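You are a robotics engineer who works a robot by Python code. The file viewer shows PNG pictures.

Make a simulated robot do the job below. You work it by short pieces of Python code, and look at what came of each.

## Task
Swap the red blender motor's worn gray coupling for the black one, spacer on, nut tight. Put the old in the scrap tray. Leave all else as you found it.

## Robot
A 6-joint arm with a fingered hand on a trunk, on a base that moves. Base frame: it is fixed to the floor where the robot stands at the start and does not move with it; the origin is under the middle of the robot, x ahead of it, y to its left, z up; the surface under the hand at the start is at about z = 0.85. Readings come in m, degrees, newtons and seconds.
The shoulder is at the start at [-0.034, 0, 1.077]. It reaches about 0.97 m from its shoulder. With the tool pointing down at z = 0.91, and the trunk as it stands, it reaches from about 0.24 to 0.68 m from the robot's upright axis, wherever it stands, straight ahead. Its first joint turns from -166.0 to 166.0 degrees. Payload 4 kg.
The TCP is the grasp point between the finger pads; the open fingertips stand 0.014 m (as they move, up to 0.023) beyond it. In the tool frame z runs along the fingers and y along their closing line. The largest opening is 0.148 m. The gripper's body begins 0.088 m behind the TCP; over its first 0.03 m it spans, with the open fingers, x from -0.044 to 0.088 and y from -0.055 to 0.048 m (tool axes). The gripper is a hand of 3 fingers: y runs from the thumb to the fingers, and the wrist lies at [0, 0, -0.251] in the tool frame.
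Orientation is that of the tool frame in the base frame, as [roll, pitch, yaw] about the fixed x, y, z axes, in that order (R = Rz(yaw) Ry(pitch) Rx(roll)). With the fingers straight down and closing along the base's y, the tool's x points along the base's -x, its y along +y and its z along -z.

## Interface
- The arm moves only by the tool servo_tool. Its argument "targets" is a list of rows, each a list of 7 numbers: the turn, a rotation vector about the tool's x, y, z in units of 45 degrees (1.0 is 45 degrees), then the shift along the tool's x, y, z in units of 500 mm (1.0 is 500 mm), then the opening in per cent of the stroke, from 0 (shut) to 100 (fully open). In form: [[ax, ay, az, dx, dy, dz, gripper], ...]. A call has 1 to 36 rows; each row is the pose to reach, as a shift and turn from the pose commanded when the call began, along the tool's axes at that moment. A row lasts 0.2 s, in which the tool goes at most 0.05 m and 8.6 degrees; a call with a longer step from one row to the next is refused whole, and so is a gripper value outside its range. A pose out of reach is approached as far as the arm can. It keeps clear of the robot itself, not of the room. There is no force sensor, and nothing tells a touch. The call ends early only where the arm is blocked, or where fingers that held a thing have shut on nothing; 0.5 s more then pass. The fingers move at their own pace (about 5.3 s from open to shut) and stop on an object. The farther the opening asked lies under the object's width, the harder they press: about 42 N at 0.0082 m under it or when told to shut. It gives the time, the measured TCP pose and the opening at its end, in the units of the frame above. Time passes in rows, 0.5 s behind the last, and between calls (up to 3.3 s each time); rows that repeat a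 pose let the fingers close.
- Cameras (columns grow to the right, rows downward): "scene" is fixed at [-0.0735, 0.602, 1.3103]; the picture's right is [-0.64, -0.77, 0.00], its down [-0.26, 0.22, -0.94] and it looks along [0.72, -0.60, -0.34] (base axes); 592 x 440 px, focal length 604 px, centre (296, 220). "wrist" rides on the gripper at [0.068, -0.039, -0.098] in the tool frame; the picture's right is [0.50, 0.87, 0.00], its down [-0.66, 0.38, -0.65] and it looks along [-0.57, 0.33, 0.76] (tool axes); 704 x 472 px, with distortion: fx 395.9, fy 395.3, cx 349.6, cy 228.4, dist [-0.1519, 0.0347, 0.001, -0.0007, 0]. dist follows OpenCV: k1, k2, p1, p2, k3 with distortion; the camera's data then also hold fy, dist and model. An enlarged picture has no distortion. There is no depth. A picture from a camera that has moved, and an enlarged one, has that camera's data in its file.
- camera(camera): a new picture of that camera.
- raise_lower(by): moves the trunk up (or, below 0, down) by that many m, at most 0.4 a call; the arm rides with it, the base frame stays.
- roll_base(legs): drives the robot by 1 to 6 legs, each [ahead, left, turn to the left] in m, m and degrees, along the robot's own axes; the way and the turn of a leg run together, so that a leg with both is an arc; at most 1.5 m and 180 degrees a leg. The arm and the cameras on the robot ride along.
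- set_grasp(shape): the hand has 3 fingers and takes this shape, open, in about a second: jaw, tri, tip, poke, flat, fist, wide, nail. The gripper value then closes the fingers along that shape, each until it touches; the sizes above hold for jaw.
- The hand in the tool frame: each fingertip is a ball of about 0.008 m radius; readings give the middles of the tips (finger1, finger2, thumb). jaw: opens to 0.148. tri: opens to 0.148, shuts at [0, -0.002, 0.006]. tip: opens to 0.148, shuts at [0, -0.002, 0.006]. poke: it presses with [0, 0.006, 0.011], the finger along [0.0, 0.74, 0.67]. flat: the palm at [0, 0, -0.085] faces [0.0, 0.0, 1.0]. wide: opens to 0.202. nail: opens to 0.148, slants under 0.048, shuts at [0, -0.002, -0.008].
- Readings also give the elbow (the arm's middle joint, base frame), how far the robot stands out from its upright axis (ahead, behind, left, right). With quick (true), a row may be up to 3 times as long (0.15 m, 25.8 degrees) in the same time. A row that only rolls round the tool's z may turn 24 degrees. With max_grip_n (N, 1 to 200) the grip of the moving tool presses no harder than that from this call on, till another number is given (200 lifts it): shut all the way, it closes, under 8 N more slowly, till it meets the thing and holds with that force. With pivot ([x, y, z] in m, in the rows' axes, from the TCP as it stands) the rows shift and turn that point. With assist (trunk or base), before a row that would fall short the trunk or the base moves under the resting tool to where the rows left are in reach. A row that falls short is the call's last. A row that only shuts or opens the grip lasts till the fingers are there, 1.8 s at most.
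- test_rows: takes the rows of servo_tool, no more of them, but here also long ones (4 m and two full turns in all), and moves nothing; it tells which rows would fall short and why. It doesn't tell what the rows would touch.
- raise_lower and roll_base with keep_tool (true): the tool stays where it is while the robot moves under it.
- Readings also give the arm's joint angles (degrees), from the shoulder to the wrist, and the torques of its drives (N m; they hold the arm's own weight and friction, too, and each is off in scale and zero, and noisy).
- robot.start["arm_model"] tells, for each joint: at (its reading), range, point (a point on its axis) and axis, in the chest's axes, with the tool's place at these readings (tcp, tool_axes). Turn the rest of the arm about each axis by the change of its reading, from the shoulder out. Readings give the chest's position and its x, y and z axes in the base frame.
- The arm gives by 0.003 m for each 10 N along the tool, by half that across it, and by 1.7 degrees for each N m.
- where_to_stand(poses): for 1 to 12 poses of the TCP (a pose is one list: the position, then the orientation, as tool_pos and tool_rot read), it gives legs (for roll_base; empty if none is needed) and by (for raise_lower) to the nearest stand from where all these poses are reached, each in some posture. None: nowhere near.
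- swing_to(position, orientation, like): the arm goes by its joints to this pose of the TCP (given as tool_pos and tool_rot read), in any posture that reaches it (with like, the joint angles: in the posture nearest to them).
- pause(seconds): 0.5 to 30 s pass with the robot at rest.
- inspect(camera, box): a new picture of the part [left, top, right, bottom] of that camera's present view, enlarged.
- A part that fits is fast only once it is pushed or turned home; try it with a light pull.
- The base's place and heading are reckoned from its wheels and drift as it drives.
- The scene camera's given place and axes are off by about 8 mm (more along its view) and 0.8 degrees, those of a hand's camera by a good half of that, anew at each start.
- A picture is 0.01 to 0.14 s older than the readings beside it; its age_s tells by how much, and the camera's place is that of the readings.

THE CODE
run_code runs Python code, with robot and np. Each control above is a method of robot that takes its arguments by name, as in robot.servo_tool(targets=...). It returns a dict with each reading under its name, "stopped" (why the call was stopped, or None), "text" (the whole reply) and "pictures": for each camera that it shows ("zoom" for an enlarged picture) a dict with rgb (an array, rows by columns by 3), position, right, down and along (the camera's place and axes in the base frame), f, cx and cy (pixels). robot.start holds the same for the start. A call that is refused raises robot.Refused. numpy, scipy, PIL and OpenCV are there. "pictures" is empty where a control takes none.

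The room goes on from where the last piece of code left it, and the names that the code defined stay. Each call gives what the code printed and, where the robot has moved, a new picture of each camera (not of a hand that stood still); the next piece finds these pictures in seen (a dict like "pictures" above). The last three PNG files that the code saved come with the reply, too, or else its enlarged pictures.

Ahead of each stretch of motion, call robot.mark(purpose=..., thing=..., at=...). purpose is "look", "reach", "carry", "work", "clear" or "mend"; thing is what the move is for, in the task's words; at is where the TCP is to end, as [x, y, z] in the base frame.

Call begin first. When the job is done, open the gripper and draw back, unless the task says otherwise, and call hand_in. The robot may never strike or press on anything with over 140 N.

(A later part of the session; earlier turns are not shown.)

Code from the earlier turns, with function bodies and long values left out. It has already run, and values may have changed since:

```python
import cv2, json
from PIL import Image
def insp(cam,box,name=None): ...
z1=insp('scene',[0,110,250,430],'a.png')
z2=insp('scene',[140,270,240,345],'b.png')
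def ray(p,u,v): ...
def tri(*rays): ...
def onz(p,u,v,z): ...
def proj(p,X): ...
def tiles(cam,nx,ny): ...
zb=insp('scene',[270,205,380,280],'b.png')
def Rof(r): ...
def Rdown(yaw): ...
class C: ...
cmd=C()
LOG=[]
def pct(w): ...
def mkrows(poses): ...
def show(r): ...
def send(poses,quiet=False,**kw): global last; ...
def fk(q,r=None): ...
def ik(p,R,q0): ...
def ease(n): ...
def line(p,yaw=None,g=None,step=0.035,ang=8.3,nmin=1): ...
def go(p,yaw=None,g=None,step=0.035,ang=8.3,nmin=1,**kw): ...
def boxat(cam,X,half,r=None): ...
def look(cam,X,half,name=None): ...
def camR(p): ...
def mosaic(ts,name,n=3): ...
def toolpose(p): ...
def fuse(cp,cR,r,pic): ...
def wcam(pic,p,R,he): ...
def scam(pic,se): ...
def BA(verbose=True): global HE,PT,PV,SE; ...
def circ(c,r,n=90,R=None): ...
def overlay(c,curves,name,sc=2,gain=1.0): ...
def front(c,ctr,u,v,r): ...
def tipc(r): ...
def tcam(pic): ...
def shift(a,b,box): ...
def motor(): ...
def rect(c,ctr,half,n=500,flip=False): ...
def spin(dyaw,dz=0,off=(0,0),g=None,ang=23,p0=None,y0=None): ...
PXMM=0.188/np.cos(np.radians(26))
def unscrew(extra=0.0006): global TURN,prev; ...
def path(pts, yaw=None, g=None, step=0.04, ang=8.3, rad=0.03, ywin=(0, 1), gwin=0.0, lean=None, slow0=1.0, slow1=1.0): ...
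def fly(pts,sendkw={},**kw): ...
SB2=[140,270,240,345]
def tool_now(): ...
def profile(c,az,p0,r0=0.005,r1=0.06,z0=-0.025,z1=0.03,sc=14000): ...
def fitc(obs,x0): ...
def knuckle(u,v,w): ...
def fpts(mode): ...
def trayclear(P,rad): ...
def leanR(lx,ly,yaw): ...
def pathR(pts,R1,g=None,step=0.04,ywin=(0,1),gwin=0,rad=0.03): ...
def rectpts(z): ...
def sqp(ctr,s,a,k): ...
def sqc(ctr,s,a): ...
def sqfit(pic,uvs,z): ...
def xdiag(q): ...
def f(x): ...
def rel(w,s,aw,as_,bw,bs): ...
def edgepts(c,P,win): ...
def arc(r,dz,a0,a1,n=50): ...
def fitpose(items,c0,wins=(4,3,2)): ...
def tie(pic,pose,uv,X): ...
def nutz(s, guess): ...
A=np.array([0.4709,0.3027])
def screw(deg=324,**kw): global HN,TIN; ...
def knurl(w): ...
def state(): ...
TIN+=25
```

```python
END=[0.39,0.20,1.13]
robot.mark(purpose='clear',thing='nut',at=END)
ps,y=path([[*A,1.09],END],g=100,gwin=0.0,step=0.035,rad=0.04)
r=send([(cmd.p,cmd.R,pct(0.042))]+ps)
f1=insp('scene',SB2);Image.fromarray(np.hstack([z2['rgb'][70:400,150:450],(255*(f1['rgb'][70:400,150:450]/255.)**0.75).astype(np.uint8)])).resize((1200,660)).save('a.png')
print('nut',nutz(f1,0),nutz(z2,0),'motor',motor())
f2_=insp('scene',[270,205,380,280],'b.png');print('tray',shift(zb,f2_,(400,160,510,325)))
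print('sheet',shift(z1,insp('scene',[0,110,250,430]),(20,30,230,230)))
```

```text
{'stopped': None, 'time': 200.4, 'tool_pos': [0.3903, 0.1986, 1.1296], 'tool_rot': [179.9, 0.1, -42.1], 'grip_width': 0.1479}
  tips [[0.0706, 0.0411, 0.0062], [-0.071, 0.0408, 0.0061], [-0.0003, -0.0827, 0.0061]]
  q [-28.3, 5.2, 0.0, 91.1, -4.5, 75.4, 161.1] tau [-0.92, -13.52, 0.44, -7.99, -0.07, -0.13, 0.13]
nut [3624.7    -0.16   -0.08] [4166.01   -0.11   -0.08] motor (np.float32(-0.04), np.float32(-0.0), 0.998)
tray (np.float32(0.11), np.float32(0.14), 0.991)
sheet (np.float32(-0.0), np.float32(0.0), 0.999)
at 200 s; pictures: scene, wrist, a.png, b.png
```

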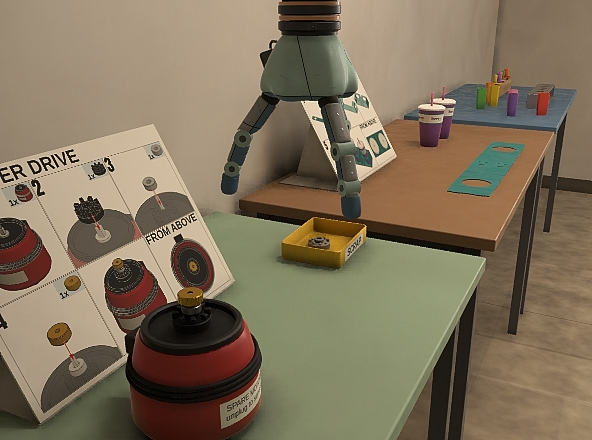

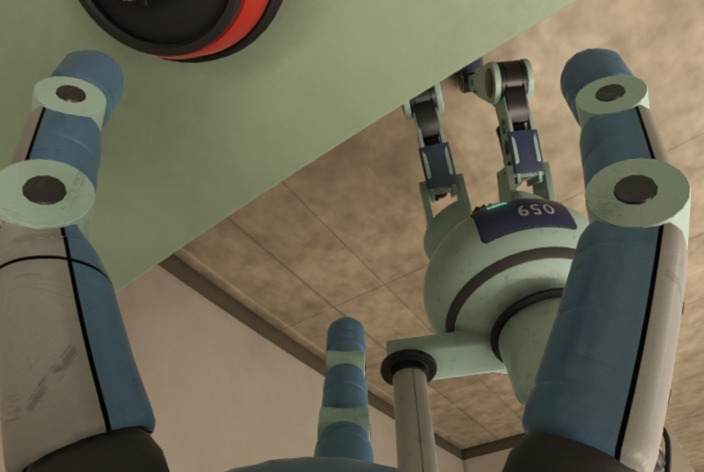

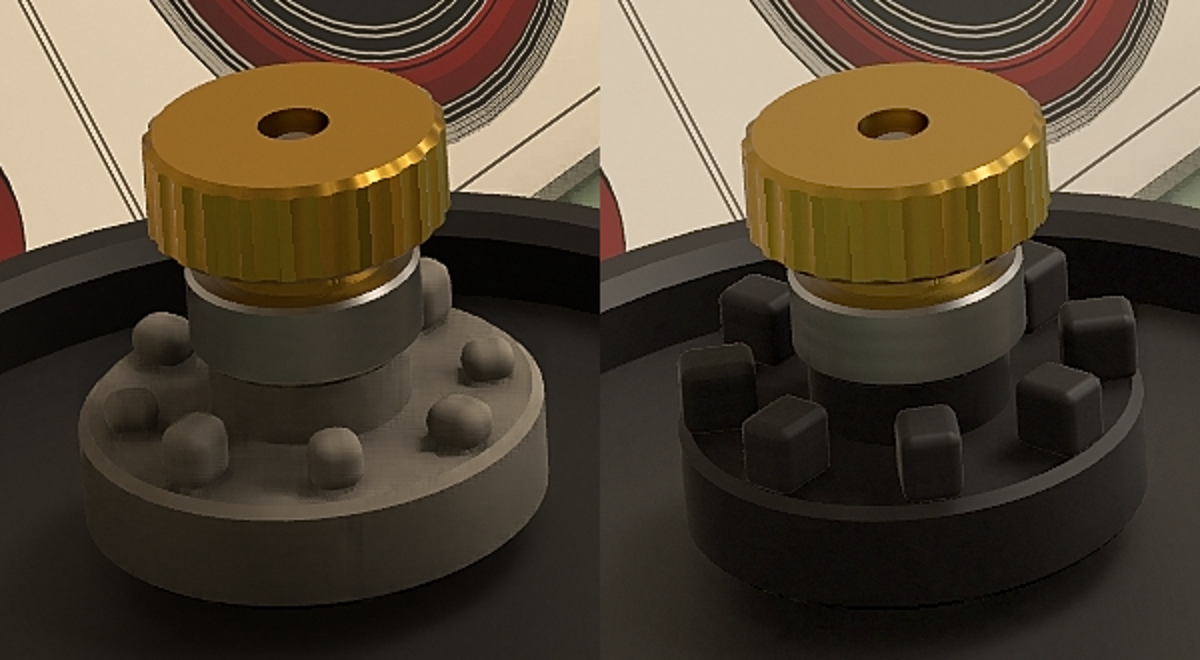

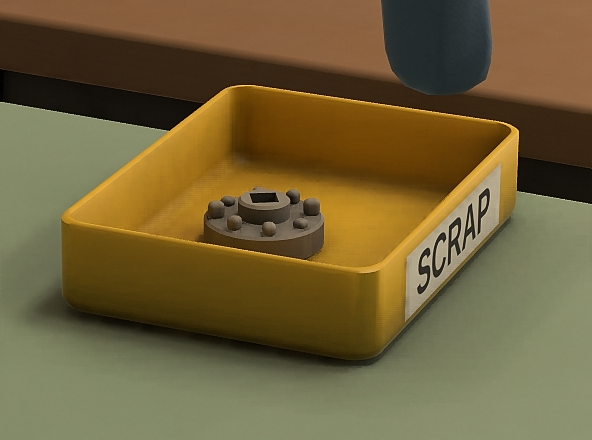

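```python
def ecc(a,b,box):
    x0,y0,x1,y1=box
    def prep(p):
        g=p['rgb'].astype(np.float32);return cv2.GaussianBlur(np.log(g[...,0]+8),(0,0),0.8)[y0:y1,x0:x1]
    W=np.eye(2,3,dtype=np.float32);cc,W=cv2.findTransformECC(prep(a),prep(b),W,cv2.MOTION_TRANSLATION,(3,100,1e-6),None,1);return W[:,2].round(2),round(cc,3)
for i in range(3):
    f3=insp('scene',SB2);print(nutz(f3,0),'hole',ecc(z2,f3,(270,116,322,146)),'head',ecc(z2,f3,(228,112,368,205)),'vs f1',ecc(f1,f3,(228,160,368,205)),'motor rim',ecc(z2,f3,(20,230,150,420)))
print(PXMM)
print([ (L[3]['time'],L[3]['joint torques'][6]) for L in LOG[-8:]])
Image.fromarray(np.hstack([z2['rgb'][90:270,210:390],f3['rgb'][90:270,210:390]])).resize((1440,720),Image.BICUBIC).save('a.png')
```

```text
[3620.72   -0.16   -0.08] hole (array([0.06, 0.26], dtype=float32), 0.837) head (array([1.09, 0.05], dtype=float32), 0.931) vs f1 (array([-0.03,  0.02], dtype=float32), 1.0) motor rim (array([-0.03,  0.05], dtype=float32), 0.996)
[3614.81   -0.15   -0.1 ] hole (array([0.07, 0.25], dtype=float32), 0.838) head (array([1.11, 0.05], dtype=float32), 0.928) vs f1 (array([-0.01,  0.01], dtype=float32), 1.0) motor rim (array([-0.01,  0.05], dtype=float32), 0.996)
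[3623.23   -0.16   -0.08] hole (array([0.09, 0.25], dtype=float32), 0.838) head (array([1.08, 0.06], dtype=float32), 0.928) vs f1 (array([-0.02,  0.01], dtype=float32), 1.0) motor rim (array([-0.02,  0.05], dtype=float32), 0.996)
0.2091691648093355
[(187.1, 0.1), (189.1, 0.15), (190.4, 0.15), (191.7, 0.2), (193.0, 0.28), (194.8, 0.3), (197.2, 0.28), (200.4, 0.13)]
at 200 s; pictures: a.png
```

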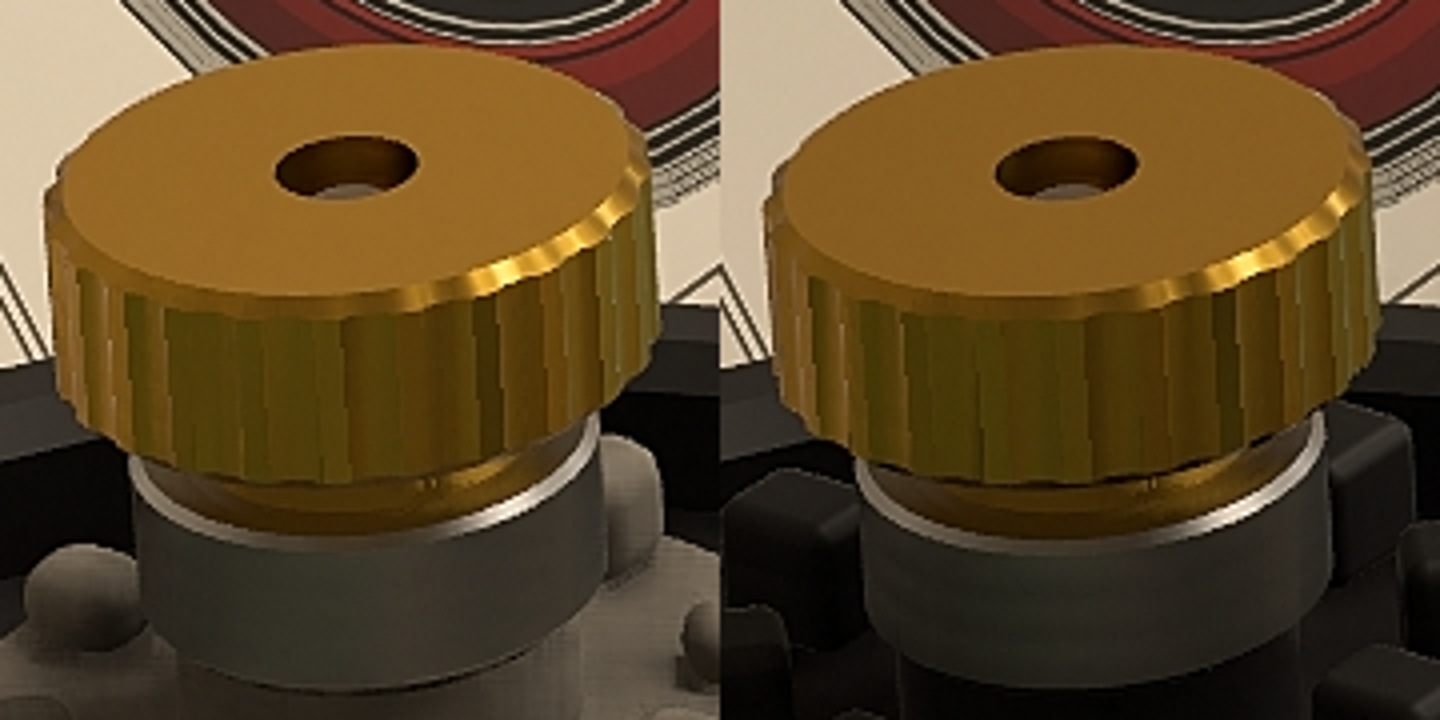

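```python
r=robot.pause(seconds=4)
f4=insp('scene',SB2);print(nutz(f4,0),'knurl shift px',ecc(f3,f4,(228,160,368,205)),'hole',ecc(f3,f4,(270,116,322,146)))
Image.fromarray(np.hstack([f3['rgb'][90:270,210:390],f4['rgb'][90:270,210:390]])).resize((1440,720),Image.BICUBIC).save('a.png')
```

```text
[3633.33   -0.16   -0.08] knurl shift px (array([ 0.  , -0.02], dtype=float32), 1.0) hole (array([-0.01,  0.  ], dtype=float32), 1.0)
at 204 s; pictures: scene, wrist, a.png
```

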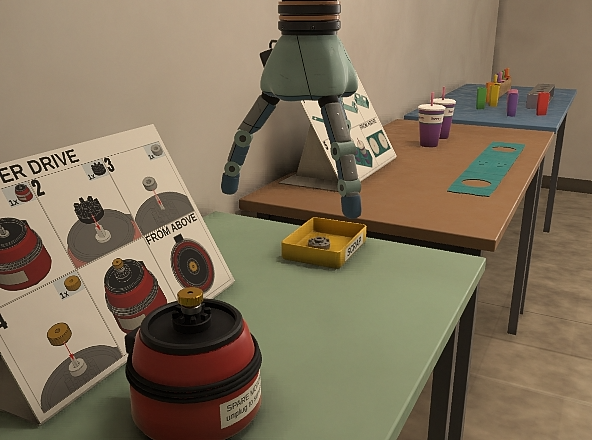

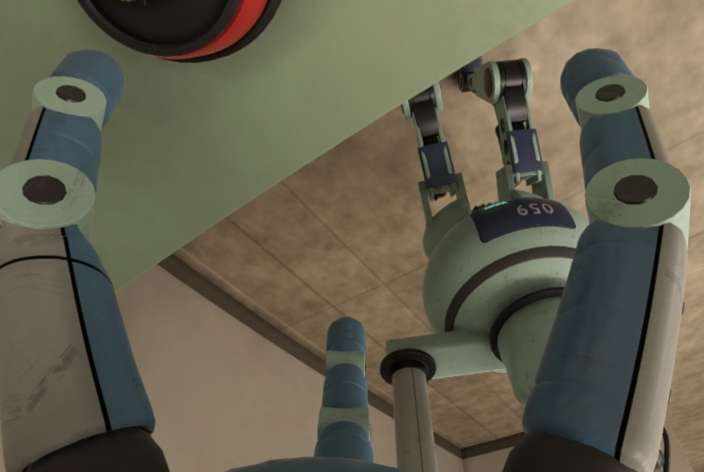

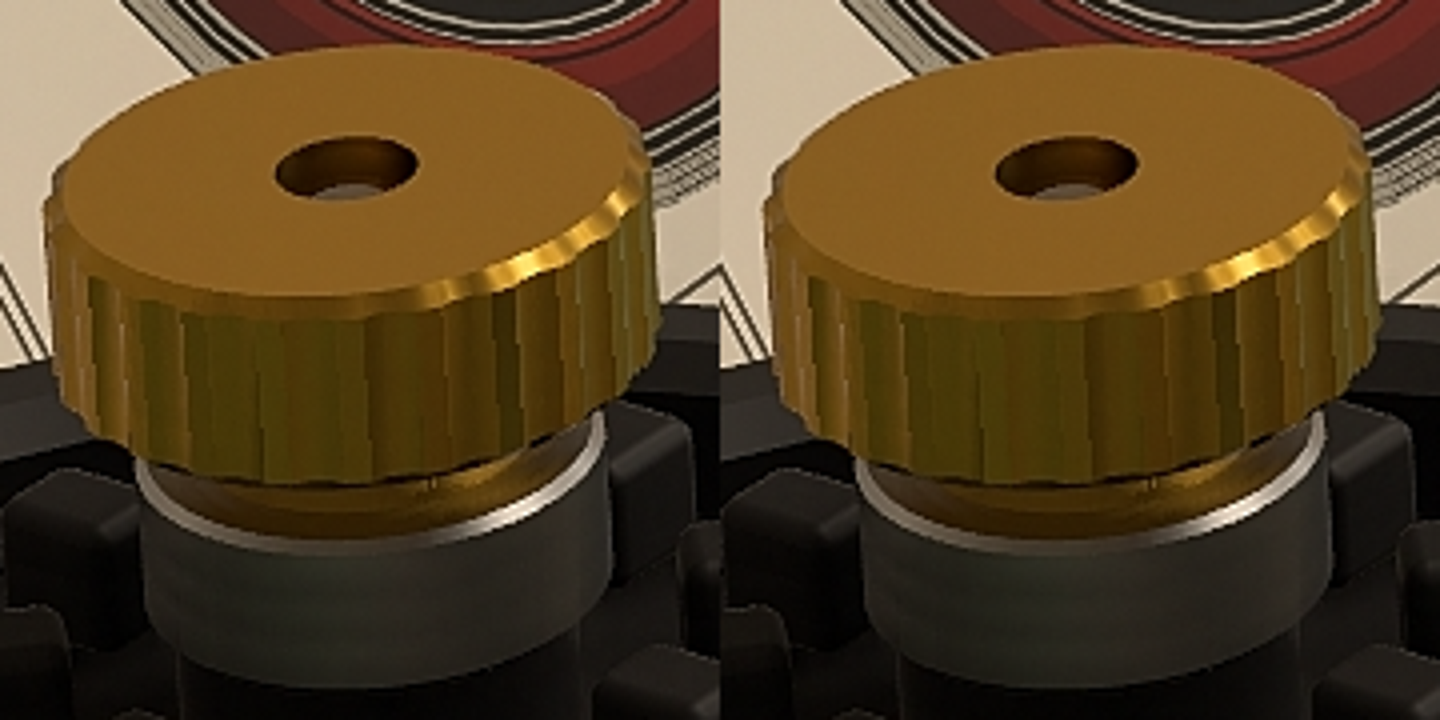

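Request:
hand_in()

```text
Handed in.
```

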